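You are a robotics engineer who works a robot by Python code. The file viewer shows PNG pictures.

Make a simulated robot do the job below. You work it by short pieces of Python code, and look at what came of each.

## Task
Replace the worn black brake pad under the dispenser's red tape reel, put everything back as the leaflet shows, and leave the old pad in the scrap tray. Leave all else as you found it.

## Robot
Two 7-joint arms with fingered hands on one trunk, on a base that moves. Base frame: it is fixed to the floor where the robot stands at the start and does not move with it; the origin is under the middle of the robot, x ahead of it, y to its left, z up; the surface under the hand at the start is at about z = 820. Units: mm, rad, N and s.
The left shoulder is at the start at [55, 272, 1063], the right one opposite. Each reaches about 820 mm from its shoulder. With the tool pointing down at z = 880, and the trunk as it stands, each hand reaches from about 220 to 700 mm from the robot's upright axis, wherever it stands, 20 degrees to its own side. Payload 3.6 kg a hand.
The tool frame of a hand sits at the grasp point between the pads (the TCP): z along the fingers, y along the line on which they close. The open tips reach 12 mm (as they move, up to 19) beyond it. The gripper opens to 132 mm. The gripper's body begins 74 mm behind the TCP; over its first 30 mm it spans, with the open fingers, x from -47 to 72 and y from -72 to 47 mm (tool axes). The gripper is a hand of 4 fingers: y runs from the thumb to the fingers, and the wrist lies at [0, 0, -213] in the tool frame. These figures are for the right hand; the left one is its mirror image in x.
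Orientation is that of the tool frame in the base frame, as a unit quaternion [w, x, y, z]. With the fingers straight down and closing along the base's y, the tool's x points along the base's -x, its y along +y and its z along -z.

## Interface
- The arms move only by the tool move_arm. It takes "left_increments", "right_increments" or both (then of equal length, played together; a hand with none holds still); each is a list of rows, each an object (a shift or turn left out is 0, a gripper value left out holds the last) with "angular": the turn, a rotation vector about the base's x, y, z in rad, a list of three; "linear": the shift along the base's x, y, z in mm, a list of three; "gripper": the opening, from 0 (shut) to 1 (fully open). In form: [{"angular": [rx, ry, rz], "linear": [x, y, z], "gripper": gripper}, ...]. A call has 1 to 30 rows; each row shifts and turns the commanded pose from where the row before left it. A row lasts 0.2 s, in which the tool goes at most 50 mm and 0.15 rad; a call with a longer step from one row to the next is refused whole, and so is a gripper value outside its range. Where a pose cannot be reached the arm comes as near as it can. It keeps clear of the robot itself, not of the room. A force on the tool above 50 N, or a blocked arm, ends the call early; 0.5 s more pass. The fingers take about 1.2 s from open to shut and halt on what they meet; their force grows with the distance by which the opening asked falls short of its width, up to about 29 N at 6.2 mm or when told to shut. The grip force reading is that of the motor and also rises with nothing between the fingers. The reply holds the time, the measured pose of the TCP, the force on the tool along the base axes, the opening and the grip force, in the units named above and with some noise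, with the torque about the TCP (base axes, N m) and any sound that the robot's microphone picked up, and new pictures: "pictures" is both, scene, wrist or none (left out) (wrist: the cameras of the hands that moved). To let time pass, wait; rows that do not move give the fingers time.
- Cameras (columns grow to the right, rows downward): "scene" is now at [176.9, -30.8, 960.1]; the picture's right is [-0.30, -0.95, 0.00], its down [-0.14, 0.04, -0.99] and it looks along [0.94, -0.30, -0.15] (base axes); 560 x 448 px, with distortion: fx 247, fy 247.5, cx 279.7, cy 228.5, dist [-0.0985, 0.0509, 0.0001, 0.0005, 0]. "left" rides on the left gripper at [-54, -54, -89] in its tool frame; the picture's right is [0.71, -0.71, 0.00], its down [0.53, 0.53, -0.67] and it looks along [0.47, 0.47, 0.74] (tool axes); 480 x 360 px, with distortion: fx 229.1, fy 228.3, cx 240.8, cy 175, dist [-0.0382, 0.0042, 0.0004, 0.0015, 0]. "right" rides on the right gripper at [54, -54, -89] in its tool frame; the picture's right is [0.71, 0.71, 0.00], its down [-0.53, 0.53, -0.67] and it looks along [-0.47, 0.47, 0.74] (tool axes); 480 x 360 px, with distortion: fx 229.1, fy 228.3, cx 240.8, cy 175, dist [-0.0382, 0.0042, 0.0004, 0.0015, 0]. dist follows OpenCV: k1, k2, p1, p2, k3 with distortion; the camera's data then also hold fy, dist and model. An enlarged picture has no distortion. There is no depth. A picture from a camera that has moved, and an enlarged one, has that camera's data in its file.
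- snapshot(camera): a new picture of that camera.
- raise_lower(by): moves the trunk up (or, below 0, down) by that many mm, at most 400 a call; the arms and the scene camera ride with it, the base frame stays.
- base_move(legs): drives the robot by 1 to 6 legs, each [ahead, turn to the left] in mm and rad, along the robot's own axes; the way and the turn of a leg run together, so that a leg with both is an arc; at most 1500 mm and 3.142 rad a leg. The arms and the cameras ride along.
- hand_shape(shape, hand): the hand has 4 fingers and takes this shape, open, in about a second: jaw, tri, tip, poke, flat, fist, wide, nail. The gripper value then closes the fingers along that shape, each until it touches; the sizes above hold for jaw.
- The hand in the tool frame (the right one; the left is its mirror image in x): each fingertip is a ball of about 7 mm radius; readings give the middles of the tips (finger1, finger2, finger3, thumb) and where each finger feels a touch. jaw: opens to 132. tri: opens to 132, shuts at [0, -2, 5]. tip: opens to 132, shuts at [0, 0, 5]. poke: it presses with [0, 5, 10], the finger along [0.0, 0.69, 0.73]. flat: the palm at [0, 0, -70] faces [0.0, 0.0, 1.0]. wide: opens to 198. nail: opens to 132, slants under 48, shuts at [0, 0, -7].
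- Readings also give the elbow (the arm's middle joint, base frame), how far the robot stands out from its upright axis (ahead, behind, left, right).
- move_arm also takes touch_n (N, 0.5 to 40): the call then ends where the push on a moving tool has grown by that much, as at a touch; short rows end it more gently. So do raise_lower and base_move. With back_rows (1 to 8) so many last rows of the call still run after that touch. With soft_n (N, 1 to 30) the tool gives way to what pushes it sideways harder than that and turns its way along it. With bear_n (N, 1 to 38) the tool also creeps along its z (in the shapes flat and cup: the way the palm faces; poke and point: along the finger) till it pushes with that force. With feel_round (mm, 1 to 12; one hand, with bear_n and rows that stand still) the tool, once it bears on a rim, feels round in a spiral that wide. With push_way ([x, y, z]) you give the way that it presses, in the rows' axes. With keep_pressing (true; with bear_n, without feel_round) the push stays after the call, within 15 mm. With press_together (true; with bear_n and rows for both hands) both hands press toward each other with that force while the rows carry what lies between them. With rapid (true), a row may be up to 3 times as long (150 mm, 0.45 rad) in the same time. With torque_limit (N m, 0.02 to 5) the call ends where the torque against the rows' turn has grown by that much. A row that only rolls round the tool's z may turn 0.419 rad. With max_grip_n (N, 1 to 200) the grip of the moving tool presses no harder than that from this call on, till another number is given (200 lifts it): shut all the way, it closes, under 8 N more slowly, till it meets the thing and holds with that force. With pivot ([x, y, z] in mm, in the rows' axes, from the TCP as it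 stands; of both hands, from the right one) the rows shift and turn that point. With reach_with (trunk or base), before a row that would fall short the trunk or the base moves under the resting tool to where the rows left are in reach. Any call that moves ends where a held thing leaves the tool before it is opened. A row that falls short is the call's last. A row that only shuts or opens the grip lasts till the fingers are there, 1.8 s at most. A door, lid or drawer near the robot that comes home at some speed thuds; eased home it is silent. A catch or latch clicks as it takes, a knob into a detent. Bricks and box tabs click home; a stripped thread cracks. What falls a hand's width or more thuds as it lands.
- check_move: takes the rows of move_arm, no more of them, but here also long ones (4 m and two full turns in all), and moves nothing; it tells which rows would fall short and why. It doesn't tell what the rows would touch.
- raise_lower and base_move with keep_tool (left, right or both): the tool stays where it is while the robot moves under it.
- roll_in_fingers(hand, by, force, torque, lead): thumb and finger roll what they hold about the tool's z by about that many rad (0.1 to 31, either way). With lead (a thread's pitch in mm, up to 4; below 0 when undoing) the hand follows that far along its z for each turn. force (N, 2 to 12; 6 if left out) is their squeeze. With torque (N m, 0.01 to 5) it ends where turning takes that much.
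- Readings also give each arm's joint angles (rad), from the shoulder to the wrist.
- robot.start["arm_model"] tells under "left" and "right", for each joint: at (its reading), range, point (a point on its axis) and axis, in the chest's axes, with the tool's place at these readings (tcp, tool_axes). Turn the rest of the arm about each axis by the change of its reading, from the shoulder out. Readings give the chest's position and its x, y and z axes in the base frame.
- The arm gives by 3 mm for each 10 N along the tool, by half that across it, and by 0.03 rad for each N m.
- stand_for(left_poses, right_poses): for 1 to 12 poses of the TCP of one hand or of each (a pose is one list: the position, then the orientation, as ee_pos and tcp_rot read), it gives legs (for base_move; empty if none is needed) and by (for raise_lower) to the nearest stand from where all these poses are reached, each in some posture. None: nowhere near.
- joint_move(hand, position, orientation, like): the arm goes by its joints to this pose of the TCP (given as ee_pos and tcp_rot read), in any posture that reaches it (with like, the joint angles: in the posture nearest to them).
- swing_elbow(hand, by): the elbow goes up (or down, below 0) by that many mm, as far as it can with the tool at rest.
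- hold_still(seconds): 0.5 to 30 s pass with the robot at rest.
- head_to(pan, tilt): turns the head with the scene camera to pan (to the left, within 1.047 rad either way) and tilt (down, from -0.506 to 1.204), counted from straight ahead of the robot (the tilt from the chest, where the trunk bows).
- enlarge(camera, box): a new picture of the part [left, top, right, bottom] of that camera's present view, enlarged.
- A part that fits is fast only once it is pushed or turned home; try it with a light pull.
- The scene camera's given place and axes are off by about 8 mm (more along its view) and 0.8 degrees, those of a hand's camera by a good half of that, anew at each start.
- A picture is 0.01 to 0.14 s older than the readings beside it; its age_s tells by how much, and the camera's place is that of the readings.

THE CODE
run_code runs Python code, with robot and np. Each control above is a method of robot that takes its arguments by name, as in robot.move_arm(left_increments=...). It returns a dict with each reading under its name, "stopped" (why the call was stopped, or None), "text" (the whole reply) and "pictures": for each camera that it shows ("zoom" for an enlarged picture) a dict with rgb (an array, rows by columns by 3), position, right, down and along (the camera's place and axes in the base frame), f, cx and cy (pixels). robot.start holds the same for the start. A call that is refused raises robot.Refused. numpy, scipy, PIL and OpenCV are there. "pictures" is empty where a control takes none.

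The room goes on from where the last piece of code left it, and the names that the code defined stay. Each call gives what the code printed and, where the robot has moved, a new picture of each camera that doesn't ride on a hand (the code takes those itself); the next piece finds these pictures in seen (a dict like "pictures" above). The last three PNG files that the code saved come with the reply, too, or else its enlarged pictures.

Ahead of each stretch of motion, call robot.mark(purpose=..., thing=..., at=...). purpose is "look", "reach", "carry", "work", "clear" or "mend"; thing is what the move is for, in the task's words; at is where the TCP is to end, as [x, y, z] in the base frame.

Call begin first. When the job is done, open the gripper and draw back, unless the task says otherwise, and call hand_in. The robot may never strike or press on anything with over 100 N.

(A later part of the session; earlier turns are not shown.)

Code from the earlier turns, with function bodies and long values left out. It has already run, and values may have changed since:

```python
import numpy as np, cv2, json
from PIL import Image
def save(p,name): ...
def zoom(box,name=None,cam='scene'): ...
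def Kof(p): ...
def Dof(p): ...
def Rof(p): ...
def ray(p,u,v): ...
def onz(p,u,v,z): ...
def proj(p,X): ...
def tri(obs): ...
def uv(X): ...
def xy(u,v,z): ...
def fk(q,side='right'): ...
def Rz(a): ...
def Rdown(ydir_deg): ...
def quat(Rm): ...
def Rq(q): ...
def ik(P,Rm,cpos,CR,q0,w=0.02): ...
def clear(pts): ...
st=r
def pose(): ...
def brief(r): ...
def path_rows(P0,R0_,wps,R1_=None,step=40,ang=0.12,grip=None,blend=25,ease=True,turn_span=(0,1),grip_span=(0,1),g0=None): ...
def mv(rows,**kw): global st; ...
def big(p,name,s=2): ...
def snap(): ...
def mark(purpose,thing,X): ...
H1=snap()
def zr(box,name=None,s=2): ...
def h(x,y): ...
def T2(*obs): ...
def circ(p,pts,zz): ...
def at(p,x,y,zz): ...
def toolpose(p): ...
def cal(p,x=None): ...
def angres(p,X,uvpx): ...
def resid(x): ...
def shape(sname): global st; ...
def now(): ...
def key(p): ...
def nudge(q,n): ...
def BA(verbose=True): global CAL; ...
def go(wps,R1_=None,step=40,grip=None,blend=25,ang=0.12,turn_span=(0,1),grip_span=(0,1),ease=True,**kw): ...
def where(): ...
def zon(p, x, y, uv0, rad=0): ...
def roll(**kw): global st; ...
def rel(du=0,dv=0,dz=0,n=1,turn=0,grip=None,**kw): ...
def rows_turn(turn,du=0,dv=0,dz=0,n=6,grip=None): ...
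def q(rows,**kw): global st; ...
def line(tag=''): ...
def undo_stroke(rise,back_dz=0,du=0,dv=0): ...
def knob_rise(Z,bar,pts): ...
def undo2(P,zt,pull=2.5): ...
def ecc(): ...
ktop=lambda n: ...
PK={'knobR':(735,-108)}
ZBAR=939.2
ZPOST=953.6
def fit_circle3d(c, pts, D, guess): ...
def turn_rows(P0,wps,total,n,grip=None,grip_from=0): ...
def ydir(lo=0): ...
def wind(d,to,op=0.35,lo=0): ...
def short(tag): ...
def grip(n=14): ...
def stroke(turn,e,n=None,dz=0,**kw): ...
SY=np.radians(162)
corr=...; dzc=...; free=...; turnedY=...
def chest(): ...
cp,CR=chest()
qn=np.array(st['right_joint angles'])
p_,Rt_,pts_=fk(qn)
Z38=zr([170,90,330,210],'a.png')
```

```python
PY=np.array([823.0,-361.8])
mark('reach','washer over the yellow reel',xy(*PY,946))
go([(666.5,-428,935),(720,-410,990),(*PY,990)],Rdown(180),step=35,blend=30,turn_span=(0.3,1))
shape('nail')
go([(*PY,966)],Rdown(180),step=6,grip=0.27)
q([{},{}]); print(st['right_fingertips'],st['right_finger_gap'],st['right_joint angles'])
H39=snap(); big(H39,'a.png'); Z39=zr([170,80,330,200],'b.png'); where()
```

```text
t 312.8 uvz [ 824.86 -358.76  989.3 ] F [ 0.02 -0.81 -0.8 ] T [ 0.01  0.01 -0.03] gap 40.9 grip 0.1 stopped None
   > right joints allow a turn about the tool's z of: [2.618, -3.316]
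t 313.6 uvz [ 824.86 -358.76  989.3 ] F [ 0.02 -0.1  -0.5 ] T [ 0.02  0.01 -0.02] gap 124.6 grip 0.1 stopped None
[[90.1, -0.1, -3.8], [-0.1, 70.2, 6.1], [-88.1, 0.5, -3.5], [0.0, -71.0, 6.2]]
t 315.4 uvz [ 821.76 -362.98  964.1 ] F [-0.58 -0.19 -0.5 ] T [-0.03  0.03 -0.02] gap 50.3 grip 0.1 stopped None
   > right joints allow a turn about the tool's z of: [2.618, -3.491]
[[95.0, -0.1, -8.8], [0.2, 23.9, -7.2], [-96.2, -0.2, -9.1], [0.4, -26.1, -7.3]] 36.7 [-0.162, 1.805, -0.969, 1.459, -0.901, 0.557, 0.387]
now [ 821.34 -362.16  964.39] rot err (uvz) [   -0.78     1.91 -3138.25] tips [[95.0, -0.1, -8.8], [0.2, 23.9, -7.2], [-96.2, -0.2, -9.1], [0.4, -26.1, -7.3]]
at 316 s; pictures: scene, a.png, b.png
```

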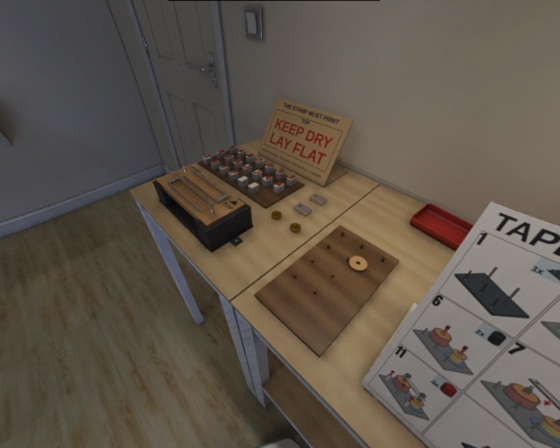

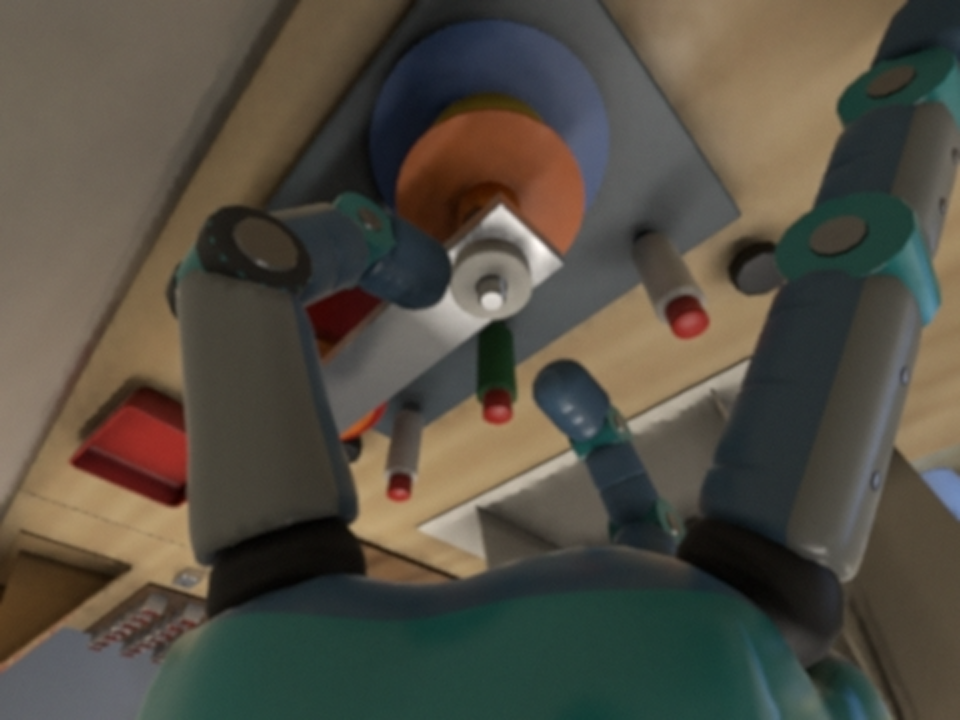

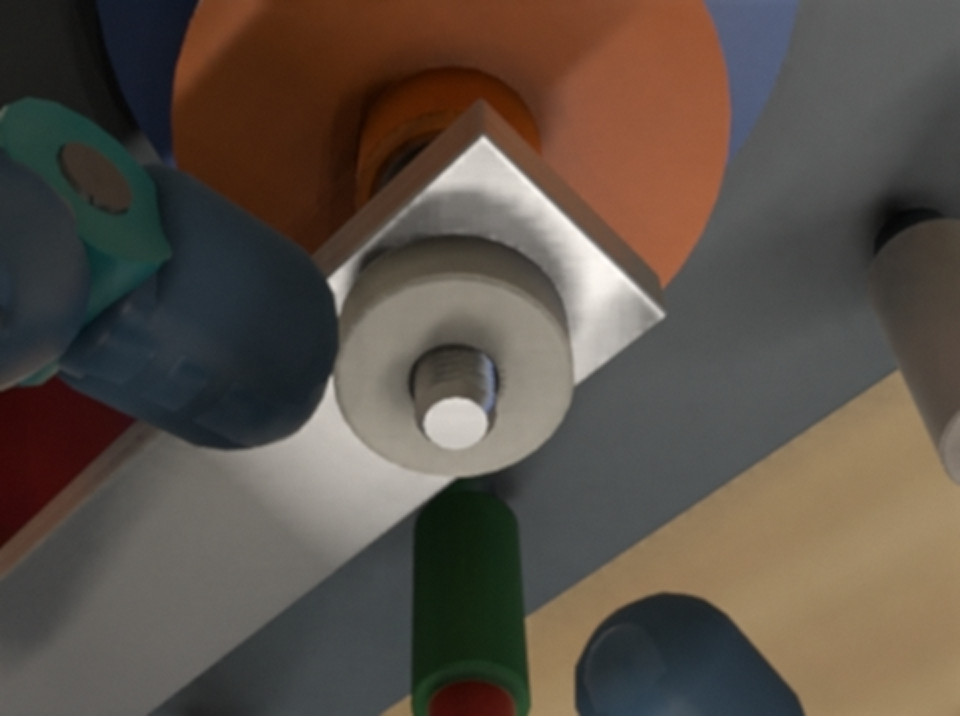

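```python
def overlay(Z,pts_tool=None,pts_uvz=None,name='a.png',col=(255,255,0),rad=None):
    c=cal(Z); P,Rt=toolpose(Z); im=cv2.resize(Z['rgb'],None,fx=2,fy=2,interpolation=cv2.INTER_CUBIC).copy()
    W=[P+Rt@np.array(t,float) for t in (pts_tool or [])]+[xy(*t) for t in (pts_uvz or [])]
    for X in W:
        px=(proj(c,X)[0]+0.5)*2-0.5; cv2.circle(im,tuple(int(round(a)) for a in px),3,col,-1)
        if rad:
            for k in range(48):
                o=c['position']; d=(X-o)/np.linalg.norm(X-o); a=np.cross(d,[0,0,1]); a/=np.linalg.norm(a); b=np.cross(d,a)
                pp=(proj(c,X+rad*(a*np.cos(k*np.pi/24)+b*np.sin(k*np.pi/24)))[0]+0.5)*2-0.5; cv2.circle(im,tuple(int(round(a)) for a in pp),1,col,-1)
    Image.fromarray(im).save(name)
overlay(Z39,[[0.2,23.9,-7.2],[0.4,-26.1,-7.3]],name='a.png',rad=7)
overlay(Z38,[[26.2,-0.5,6.1],[-0.2,27.4,5.8],[-26.9,0.3,5.4],[0.4,-26.5,4.3]],name='b.png',rad=7)
c=cal(Z39); wt=[(335,370),(368,300),(453,273),(540,302),(573,378),(540,448),(457,477),(370,445)]
for zz in (945,946.2,947.5): print(zz,circ(c,wt,zz))
print('post',circ(c,[(423,423),(456,397),(488,423),(455,449)],ZPOST),'corners',at(c,483,136,ZBAR),at(c,665,315,ZBAR))
```

```text
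945 (array([ 820.51, -358.93]), np.float64(24.6), 0.22)
946.2 (array([ 821.12, -359.48]), np.float64(24.3), 0.22)
947.5 (array([ 821.77, -360.08]), np.float64(24.0), 0.22)
post (array([ 821.19, -359.56]), np.float64(6.2), 0.02) corners [ 835.44 -376.96  939.2 ] [ 808.31 -377.2   939.2 ]
at 316 s; pictures: a.png, b.png
```

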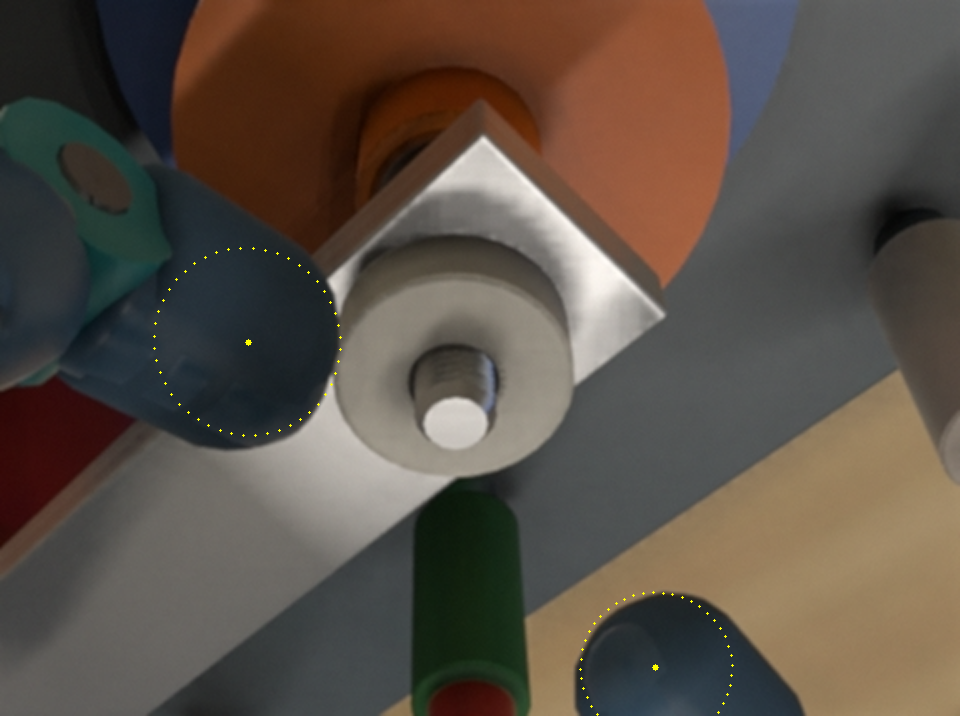

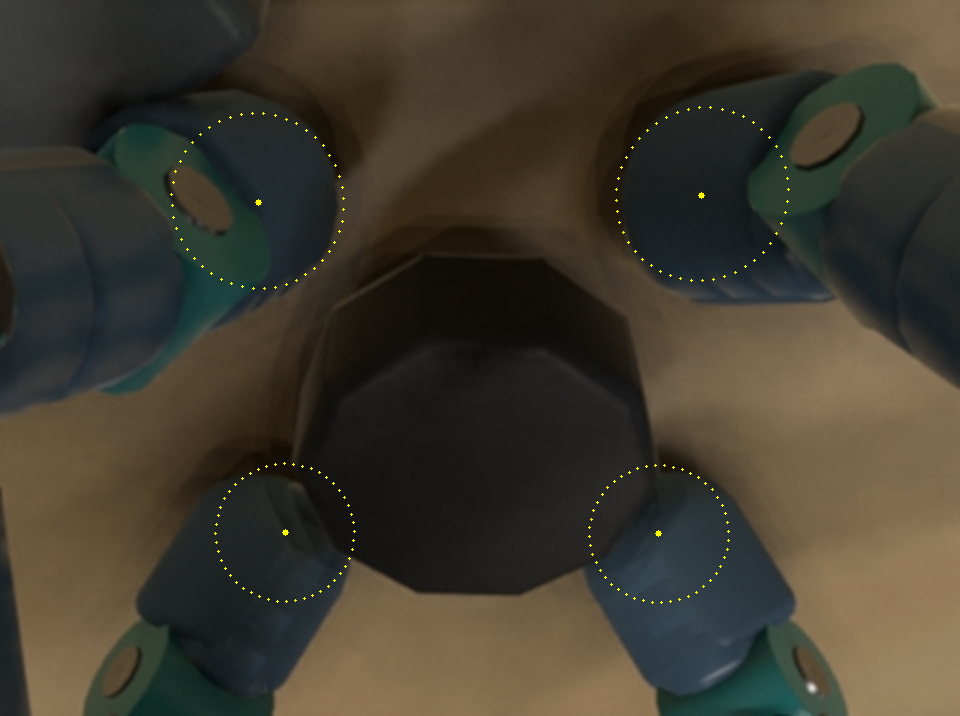

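```python
PY=np.array([822.0,-360.3]); PR=np.array([823.4,-217.8]); PB=(PY+PR)/2
barang=np.degrees(np.arctan2(PR[1]-PY[1],PR[0]-PY[0])); print(barang,np.linalg.norm(PR-PY))
mark('reach','bar',xy(*PB,942))
go([(821.5,-355,985),(*PB,985)],Rdown(barang+45),step=12,blend=10,ang=0.13)
shape('jaw')
go([(*PB,960)],Rdown(barang+45),step=6,grip=0.47)
H40=snap(); big(H40,'a.png'); Z40=zr([170,150,330,270],'b.png'); Z41=zr([180,0,320,105],'c.png'); where(); print(st['right_joint angles'])
```

```text
89.43711220589887 142.50687702704033
t 318.5 uvz [ 821.52 -289.37  983.7 ] F [-0.97  0.36  0.4 ] T [0.02 0.03 0.01] gap 35.8 grip 0.0 stopped None
   > right joints allow a turn about the tool's z of: [1.396, -4.538]
t 319.4 uvz [ 821.47 -289.68  983.8 ] F [ 0.5  -0.63 -0.5 ] T [-0.01  0.05  0.02] gap 130.5 grip 0.0 stopped None
[[70.8, 0.1, 6.4], [0.3, 71.1, 5.7], [-73.1, 0.4, 4.9], [0.0, -70.9, 5.8]]
t 320.9 uvz [ 822.03 -288.07  961.4 ] F [-0.68  1.11  0.  ] T [-0.01 -0.01  0.02] gap 66.2 grip 0.0 stopped None
   > right joints allow a turn about the tool's z of: [1.396, -4.538]
now [ 822.77 -288.94  962.28] rot err (uvz) [  -4.89    0.23 2351.87] tips [[39.0, -0.2, 5.9], [-0.1, 38.4, 5.9], [-37.9, -0.3, 6.1], [0.4, -42.1, 4.8]]
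[0.028, 1.74, -0.96, 1.52, -1.234, 0.67, 1.538]
at 321 s; pictures: scene, a.png, b.png, c.png
```

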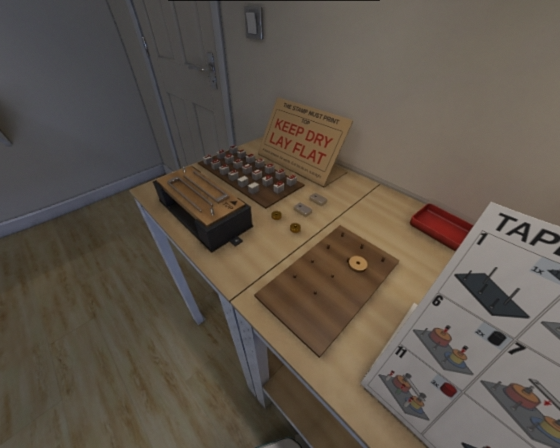

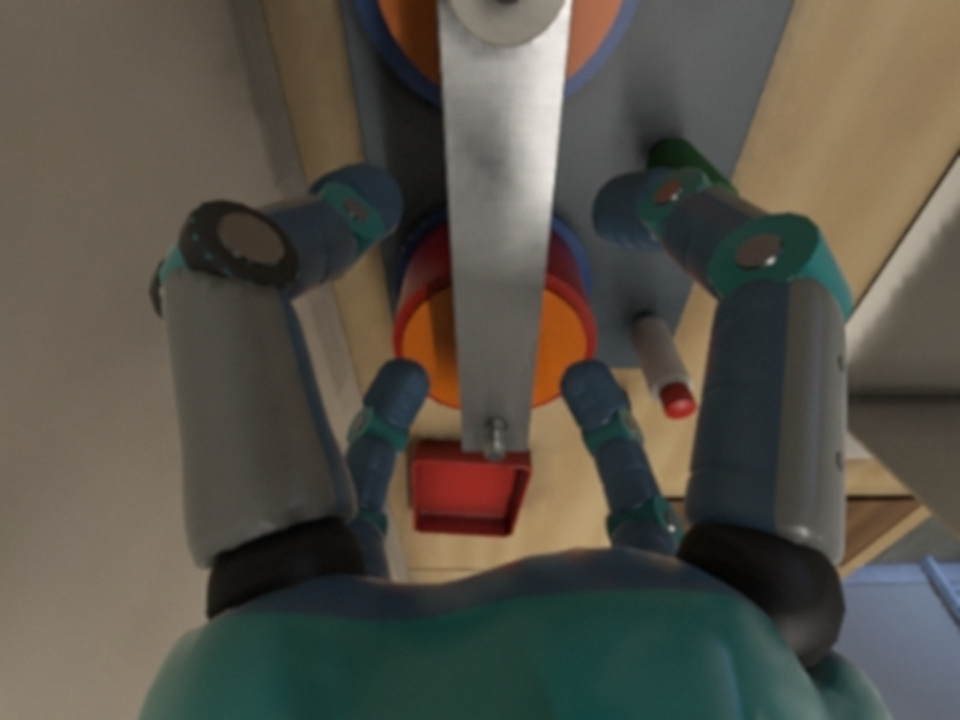

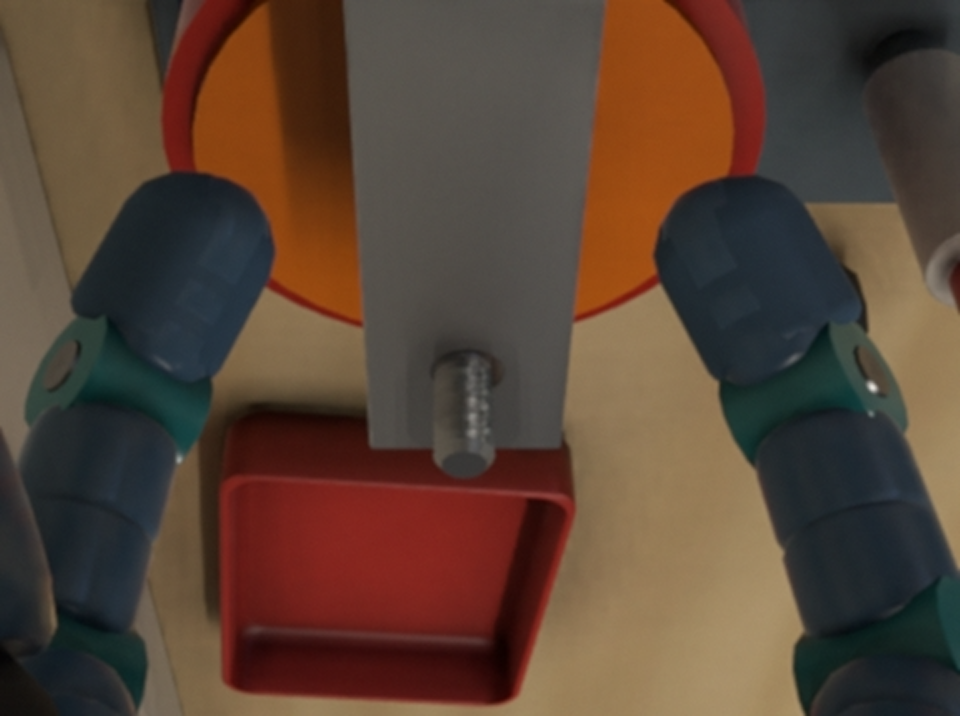

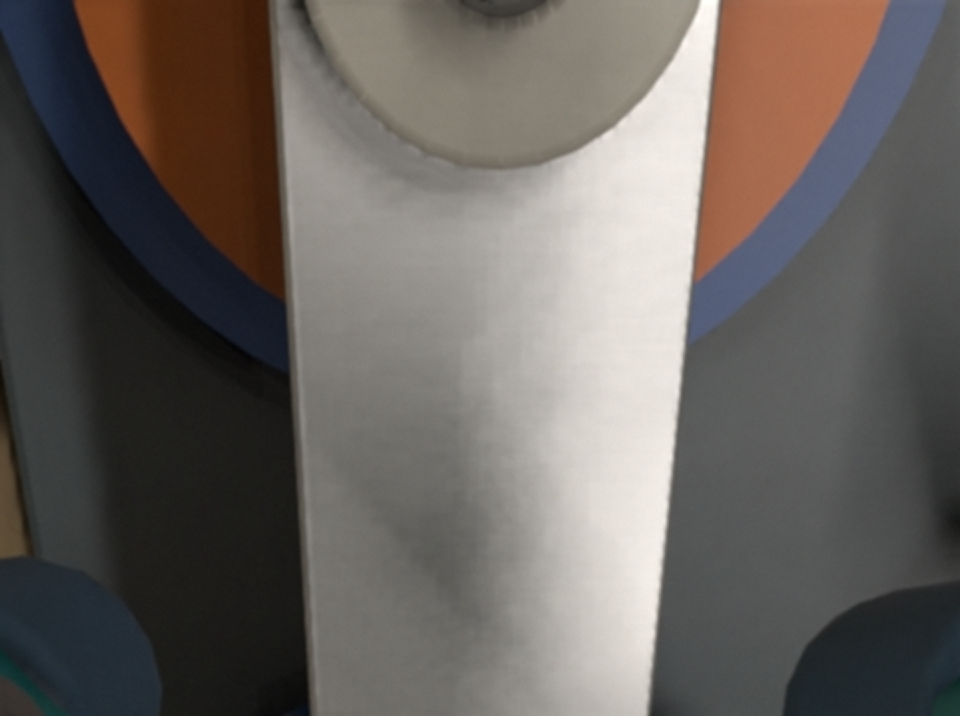

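```python
c=cal(Z40); c2=cal(Z41)
print('far corners',at(c,369,448,ZBAR),at(c,562,447,ZBAR),'post',at(c,464,463,ZPOST))
print('near edges',at(c2,271,5,ZBAR),at(c2,719,5,ZBAR),'washer',circ(c2,[(305,8),(370,112),(500,168),(625,120),(697,10)],946.2))
for x_,y_ in [(221,487),(575,503),(520,698),(224,685)]: print('tray rim',at(c,x_,y_,845),at(c,x_,y_,850))
print('tray base',at(c,240,412,822))
```

```text
far corners [ 835.79 -197.63  939.2 ] [ 807.41 -198.13  939.2 ] post [ 822.36 -214.74  953.6 ]
near edges [ 836.81 -355.39  939.2 ] [ 808.98 -355.43  939.2 ] washer (array([ 822.69, -360.21]), np.float64(24.7), 0.08)
tray rim [884.02 -46.4  845.  ] [882.67 -53.88 850.  ]
tray rim [786.47 -39.57 845.  ] [787.42 -47.21 850.  ]
tray rim [796.22  76.02 845.  ] [796.94  65.65 850.  ]
tray rim [894.59  68.07 845.  ] [892.99  57.88 850.  ]
tray base [881.01 -49.39 822.  ]
at 321 s; pictures: none, as the robot has not moved
```

```python
q(rows_turn(0.008,-0.3,0,-20,n=4)+[{}],touch_n=4); short('down'); where()
q([{'gripper':0.0},{},{}],max_grip_n=16); line('grip'); print(st['right_fingertips']); BAR_PICK=toolpose(snap())
Z42=zr([170,160,330,280],'a.png'); Z43=zr([180,0,320,105],'b.png'); where()
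```

```text
down t 322.3 [ 821.41 -290.6   941.7 ] F [-0.57  0.42  0.8 ] Tz 0.02 gap 62.3 g 0.0  
now [ 822.35 -289.35  941.58] rot err (uvz) [  -0.78   -3.52 2359.42] tips [[36.2, 0.0, 4.8], [-0.3, 36.8, 4.2], [-37.1, 0.2, 5.4], [-0.1, -38.3, 5.3]]
grip t 324.3 [ 821.42 -290.7   941.2 ] F [-0.07  0.03  0.02] Tz 0.0 gap 38.9 g 15.6 touch [[22.5, -2.2, 3.5], [-2.3, 23.1, 5.6], [-22.0, 2.3, 4.0], [2.0, -22.0, 4.6]] None []
[[24.6, -0.3, 4.2], [-0.7, 25.2, 5.0], [-23.7, 0.3, 4.6], [-0.9, -23.9, 5.2]]
now [ 822.39 -289.55  941.17] rot err (uvz) [  -0.42   -3.33 2358.91] tips [[24.6, -0.3, 4.2], [-0.7, 25.2, 5.0], [-23.7, 0.3, 4.6], [-0.9, -23.9, 5.2]]
at 324 s; pictures: scene, a.png, b.png
```

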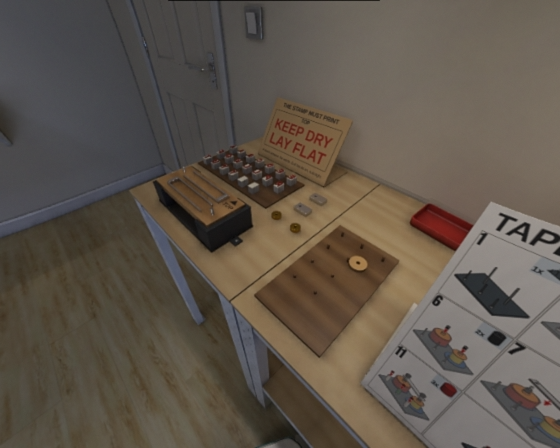

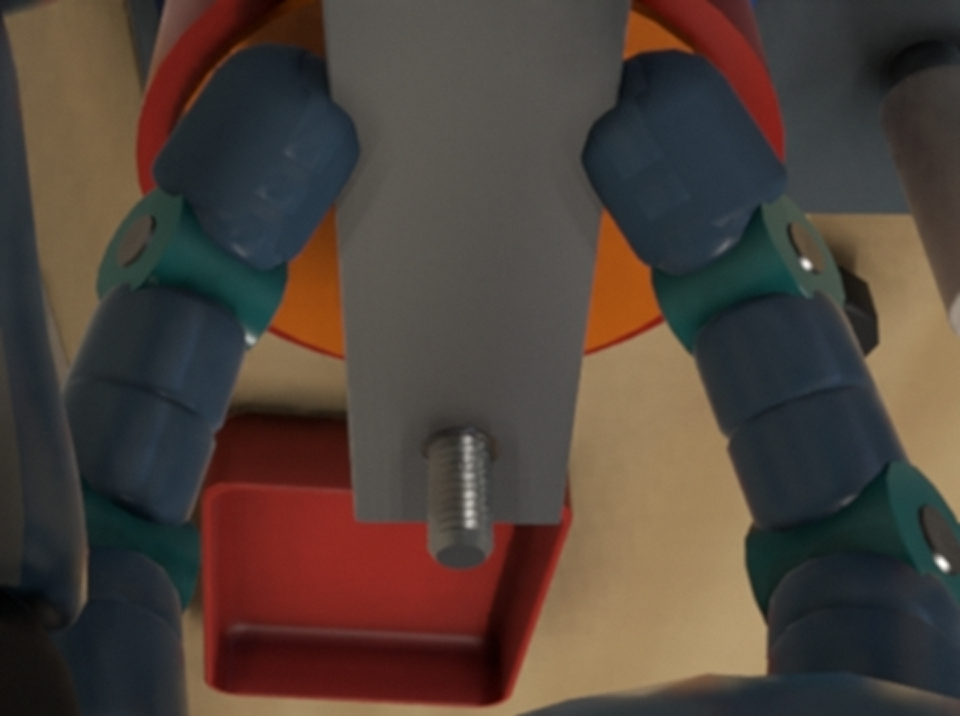

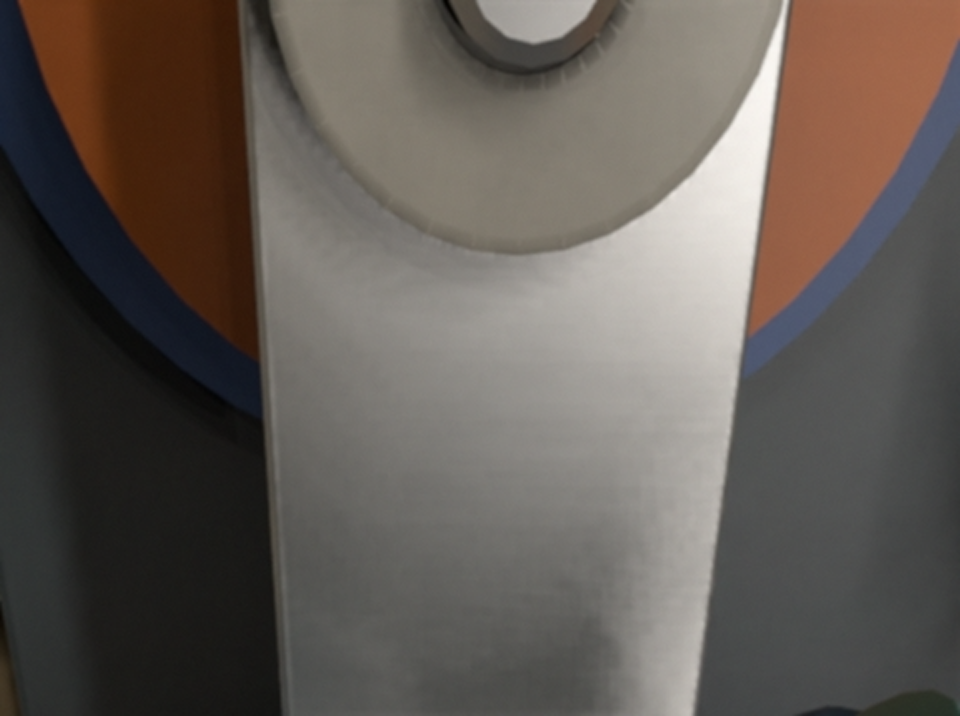

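```python
mark('carry','bar',xy(660,-272,834))
q(rows_turn(0,0,0,24,n=8)+[{},{}],touch_n=7); line('lift'); print(st['right_torque'])
Z44=zr([170,160,330,280],'a.png'); Z45=zr([180,0,320,105],'b.png'); where()
```

```text
lift t 326.5 [ 822.03 -289.39  967.1 ] F [-0.16 -0.12 -1.2 ] Tz 0.03 gap 33.3 g 15.8 touch [[20.0, -0.3, 4.1], [-0.5, 20.6, 3.5], [-19.9, 0.1, 4.5], [-0.4, -19.7, 3.6]] None []
[0.02, 0.03, 0.03]
now [ 822.16 -289.95  967.02] rot err (uvz) [  -0.07   -2.14 2359.24] tips [[20.7, 0.5, 2.8], [-0.1, 20.2, 4.1], [-20.3, 0.8, 4.2], [-0.3, -20.7, 4.6]]
at 327 s; pictures: scene, a.png, b.png
```

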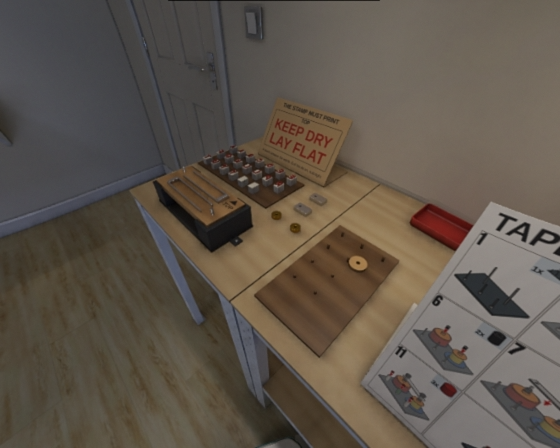

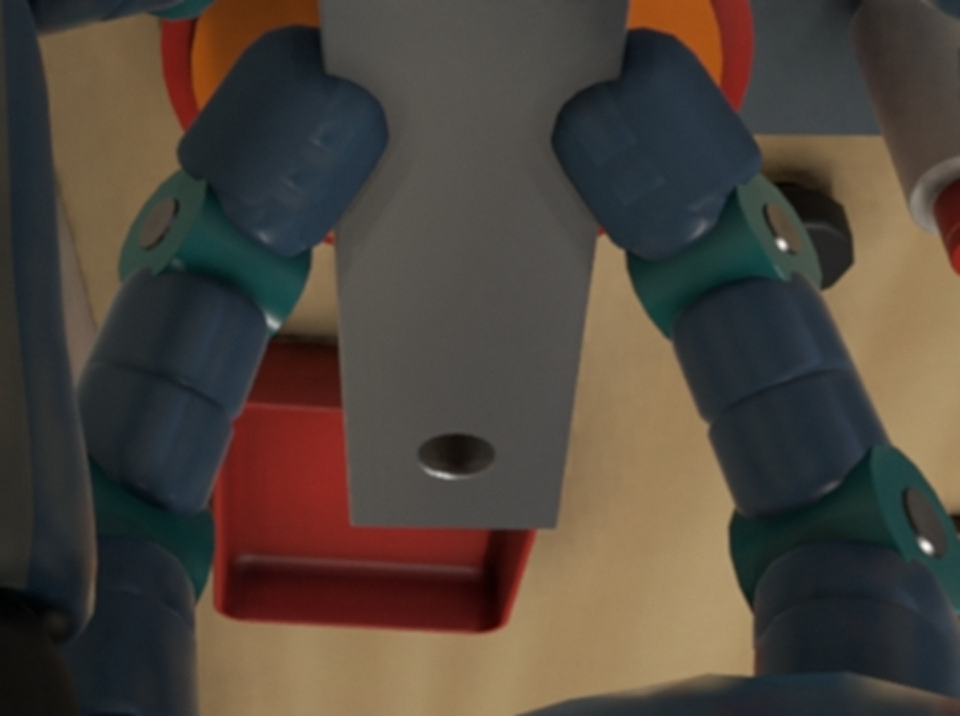

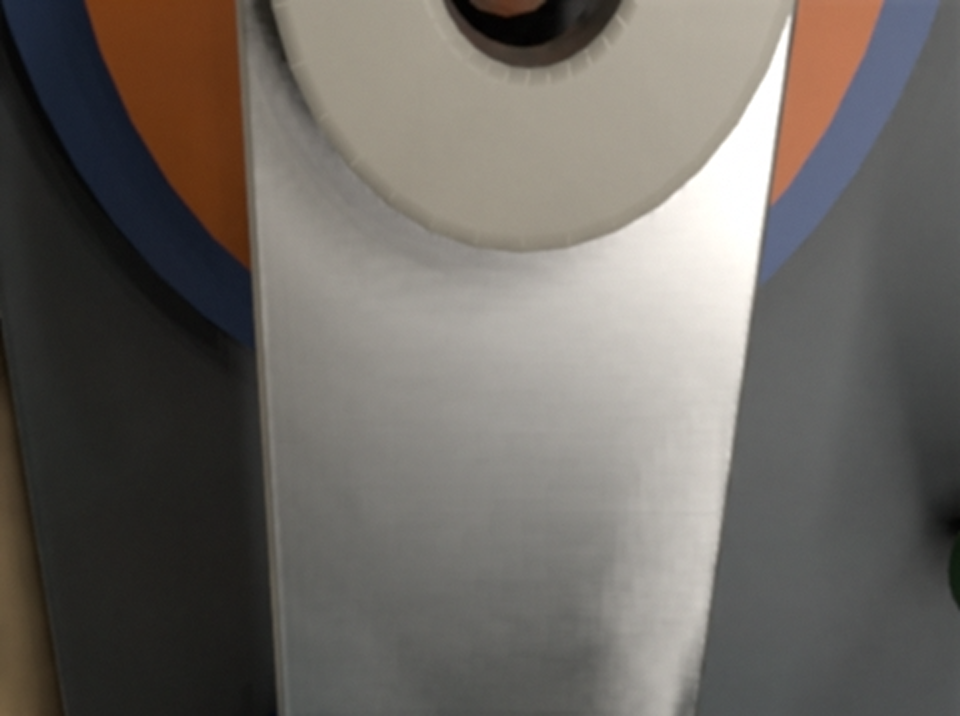

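```python
def smooth(wps,R1_,vmax=22,blend=30,ang=0.1,grip=None):
    P0,Rc=now(); rows=path_rows(P0,Rc,[xy(*w) for w in wps],R1_,step=0.5,blend=blend,ease=False,ang=1)
    cum=np.vstack([np.zeros(3),np.cumsum([r_['linear'] for r_ in rows],axis=0)]); rv=np.sum([r_['angular'] for r_ in rows],axis=0); Lt=0.5*len(rows)
    n=int(max(np.ceil(Lt/vmax*1.3),np.ceil(np.linalg.norm(rv)/ang*1.3),3)); t=(np.arange(n)+0.5)/n; w=np.minimum(1,np.minimum(t,1-t)/0.23); f=np.r_[0,np.cumsum(w)]/w.sum()
    Pn=np.array([np.interp(f*len(rows),np.arange(len(cum)),cum[:,k]) for k in range(3)]).T
    out=[{'linear':[float(x) for x in Pn[i+1]-Pn[i]],'angular':[float(x) for x in rv*(f[i+1]-f[i])]} for i in range(n)]
    if grip is not None:
        for r_ in out: r_['gripper']=grip
    return out
RB=Rdown(135.2)
rows=smooth([(665,-275,967),(658,-272,900),(658,-272,843)],RB,vmax=22,blend=40); print(len(rows))
mv(rows,max_grip_n=9); print(st['right_fingertips'],st['right_joint angles'])
Z46=zr([180,0,320,105],'b.png'); H46=snap(); big(H46,'a.png'); where()
```

```text
17
t 330.4 uvz [ 658.48 -270.41  842.4 ] F [ 0.4   0.06 -1.  ] T [ 0.   -0.01  0.02] gap 33.0 grip 9.0 stopped None
   > right_touch: [[20.4, 0.5, 3.8], [-1.7, 19.6, 4.0], [-20.1, -0.1, 3.8], [-0.3, -20.0, 3.3]]
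   > right joints allow a turn about the tool's z of: [1.92, -6.283]
[[20.3, 0.3, 4.0], [0.5, 21.3, 4.6], [-20.7, 0.0, 4.7], [0.3, -20.6, 4.1]] [-0.072, 1.477, -1.073, 1.829, -2.238, 0.552, 2.499]
now [ 657.97 -271.25  840.96] rot err (uvz) [  -3.77   -0.87 2361.21] tips [[20.3, 0.3, 4.0], [0.5, 21.3, 4.6], [-20.7, 0.0, 4.7], [0.3, -20.6, 4.1]]
at 330 s; pictures: scene, b.png, a.png
```

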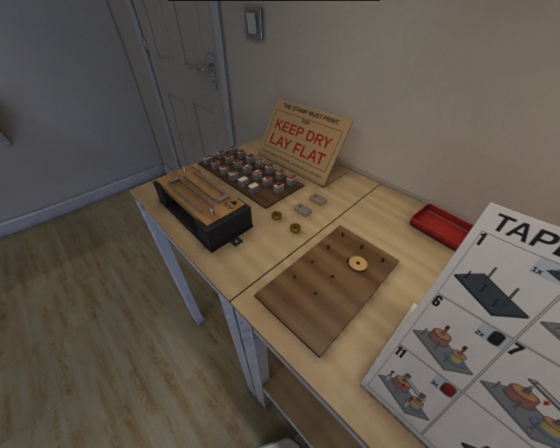

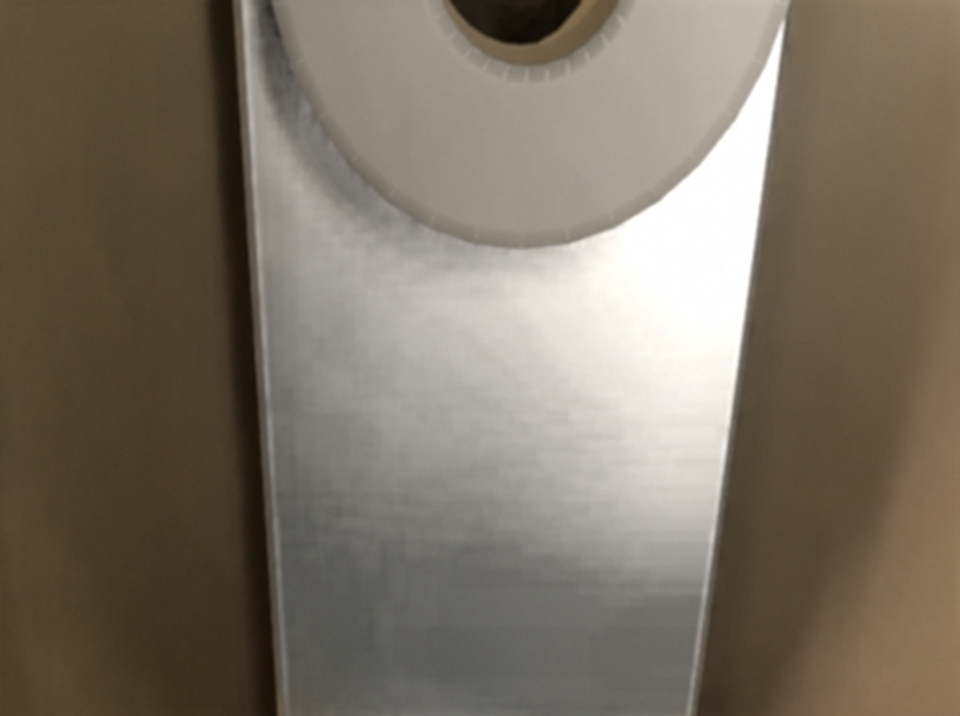

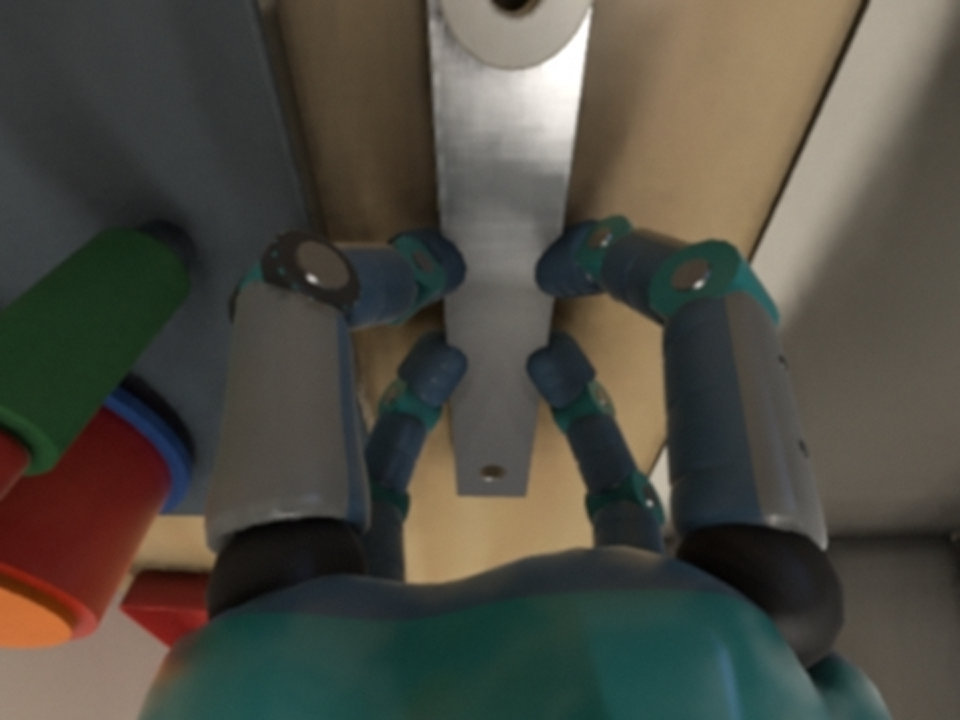

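```python
Z47=zr([0,170,130,330],'a.png'); Z48=zr([90,0,210,130],'b.png')
rel(dz=-9,n=6,touch_n=2.5); PK['bar']=tuple(where())
mark('clear','bar',xy(658,-271,900))
q([{'gripper':0.33},{'gripper':0.42}]); line('open'); Z49=zr([180,0,320,105],'c.png'); H49=snap(); where()
```

```text
t 332.0 uvz [ 658.84 -270.76  833.4 ] F [ 0.6  -0.62 -1.4 ] T [ 0.02  0.01 -0.03] gap 33.0 grip 9.1 stopped None
   > right_touch: [[19.5, 0.2, 4.0], [-0.9, 19.9, 4.3], [-19.6, -0.1, 4.0], [0.0, -19.7, 4.1]]
   > right joints allow a turn about the tool's z of: [1.92, -6.283]
now [ 659.18 -271.51  832.74] rot err (uvz) [  -3.26   -0.21 2359.64] tips [[20.3, 0.3, 4.0], [0.5, 21.3, 4.6], [-20.7, 0.0, 4.7], [0.3, -20.6, 4.1]]
open t 333.7 [ 658.71 -270.58  833.8 ] F [-0.04  0.09 -0.61] Tz 0.01 gap 54.7 g 0.1 touch None None []
now [ 658.95 -271.42  833.26] rot err (uvz) [  -2.76   -0.41 2359.51] tips [[34.5, 0.6, 5.0], [-0.3, 34.4, 4.9], [-34.3, 0.2, 5.9], [-0.2, -33.6, 4.8]]
at 334 s; pictures: scene, a.png, b.png, c.png
```

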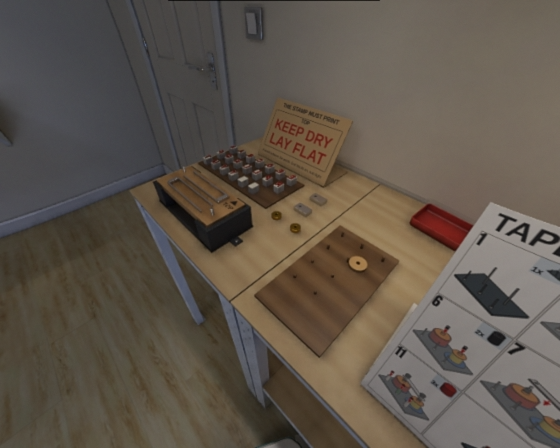

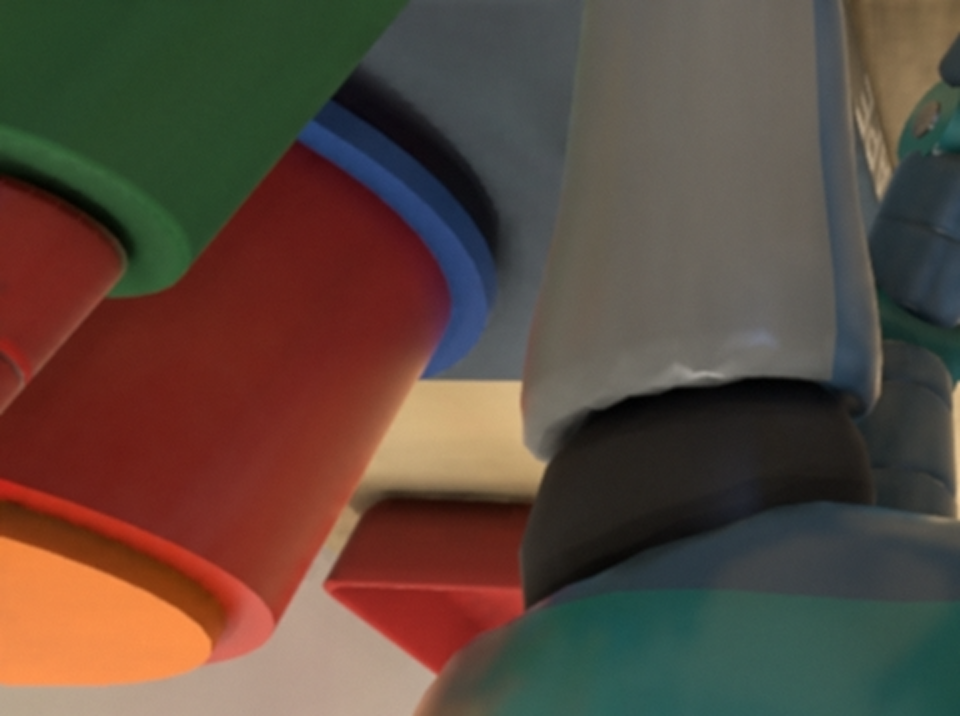

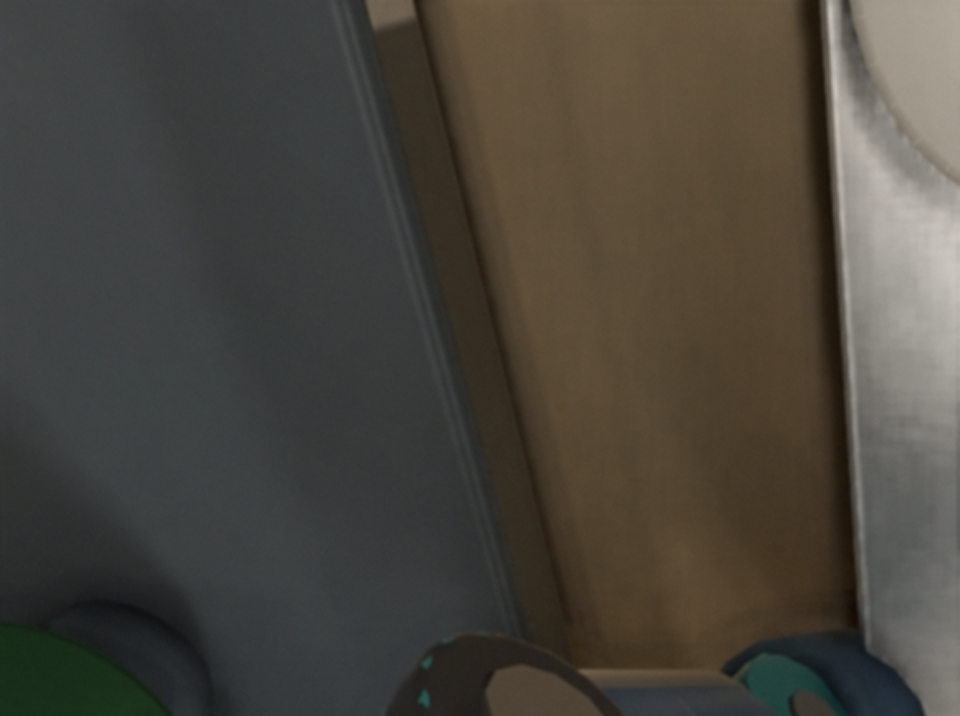

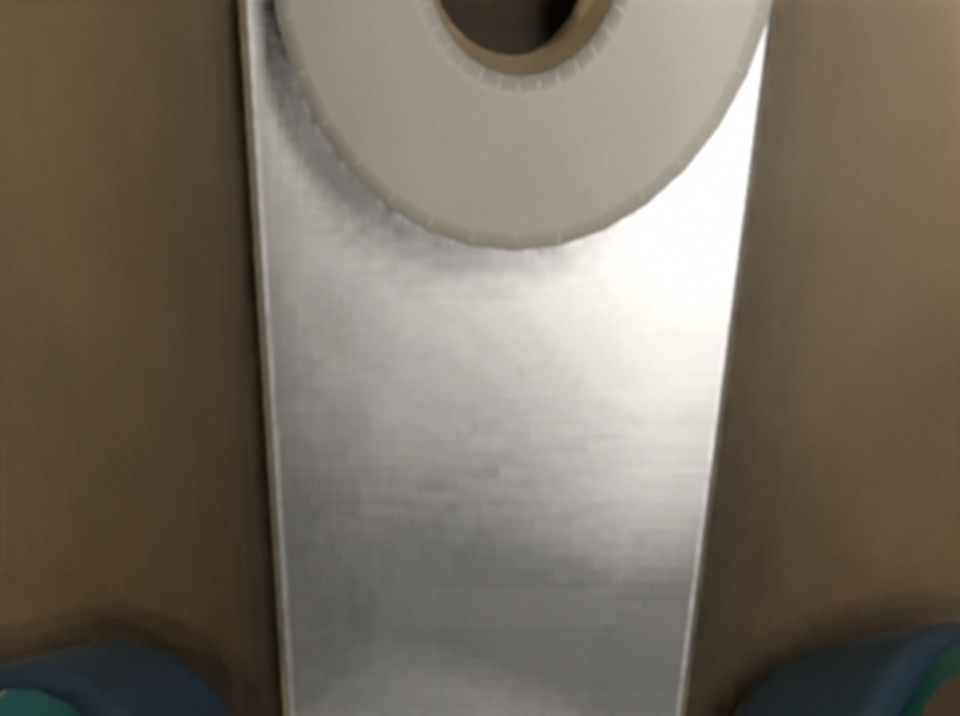

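```python
c=cal(Z49); print('bar width',[ (zz,round(np.linalg.norm(at(c,245,100,zz)-at(c,757,100,zz)),1)) for zz in (827,828,829,830,831)])
c=cal(Z43); print('bar width on posts',np.linalg.norm(at(c,245,100,ZBAR)-at(c,776,100,ZBAR)))
c=cal(Z48)
for zt in (820,821):
    b=at(c,503,350,zt); b2=at(c,440,100,zt); print('bottom',b,b2)
    o,d=ray(c,*h(455,350)); o=uv(o); d=uv(d); t=(b[0]-o[0])/d[0]; print(' top',o+t*d)
c=cal(Z47)
def zrim(c,x,y,ctr,R):
    o,d=ray(c,*h(x,y)); o=uv(o); d=uv(d); w=o[:2]-ctr; a=d[:2]@d[:2]; b=2*w@d[:2]; cc=w@w-R*R; D_=b*b-4*a*cc
    return None if D_<0 else round(o[2]+d[2]*(-b-np.sqrt(D_))/(2*a),1)
PR=np.array([823.0,-217.5])
for R_ in (53,54,55): print('disc R',R_,'bottom',zrim(c,400,150,PR,R_),'top',zrim(c,385,168,PR,R_))
print('reel bottom',zrim(c,365,190,PR,48),'reel top',zrim(c,100,513,PR,48),'cap',zrim(c,95,532,PR,43),zrim(c,80,562,PR,43))
c=cal(Z39); cH=cal(H39)
bl=[(371,140),(400,62),(490,19),(575,55),(609,140),(595,200)]
for zz in (842,845,848): print('blue (yellow side)',zz,circ(cH,bl,zz))
print('base corner',[at(cH,740,212,zz) for zz in (830,833)])
```

```text
bar width [(827, np.float64(28.2)), (828, np.float64(27.9)), (829, np.float64(27.6)), (830, np.float64(27.4)), (831, np.float64(27.1))]
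bar width on posts 27.951966256736753
bottom [ 705.11 -313.81  820.  ] [ 705.46 -332.22  820.  ]
 top [ 705.11 -316.77  830.73]
bottom [ 704.74 -314.09  821.  ] [ 705.09 -332.34  821.  ]
 top [ 704.74 -317.02  831.64]
disc R 53 bottom 840.1 top 843.8
disc R 54 bottom 840.8 top 844.5
disc R 55 bottom 841.5 top 845.2
reel bottom 845.1 reel top 892.8 cap 893.0 896.0
blue (yellow side) 842 (array([ 820.63, -359.6 ]), np.float64(110.5), 0.26)
blue (yellow side) 845 (array([ 821.43, -360.32]), np.float64(108.9), 0.25)
blue (yellow side) 848 (array([ 822.22, -361.04]), np.float64(107.4), 0.25)
base corner [array([ 705.06, -434.04,  830.  ]), array([ 707.33, -433.75,  833.  ])]
at 334 s; pictures: none, as the robot has not moved
```

```python
robot.mark(purpose='look',thing='hand, for the reach down to the brake pad',at=[float(x) for x in st['right_ee_pos']])
r=robot.head_to(pan=-0.3,tilt=-0.5); S5=r['pictures']['scene']; stS5=r
PL=np.array(r['left_ee_pos']); RL=Rq(r['left_tcp_rot']); px=proj(S5,PL+RL@np.array([0,0,-60]))[0]; print(px,S5['position'],PL)
ZS5=zoom([int(px[0]-90),max(0,int(px[1]-72)),int(px[0]+90),max(0,int(px[1]-72))+144]); big(ZS5,'a.png')
```

```text
[263.4  152.16] [ 222.2  -47.2 1360.5] [ 380.9   81.8 1509.4]
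at 336 s; pictures: scene, a.png
```

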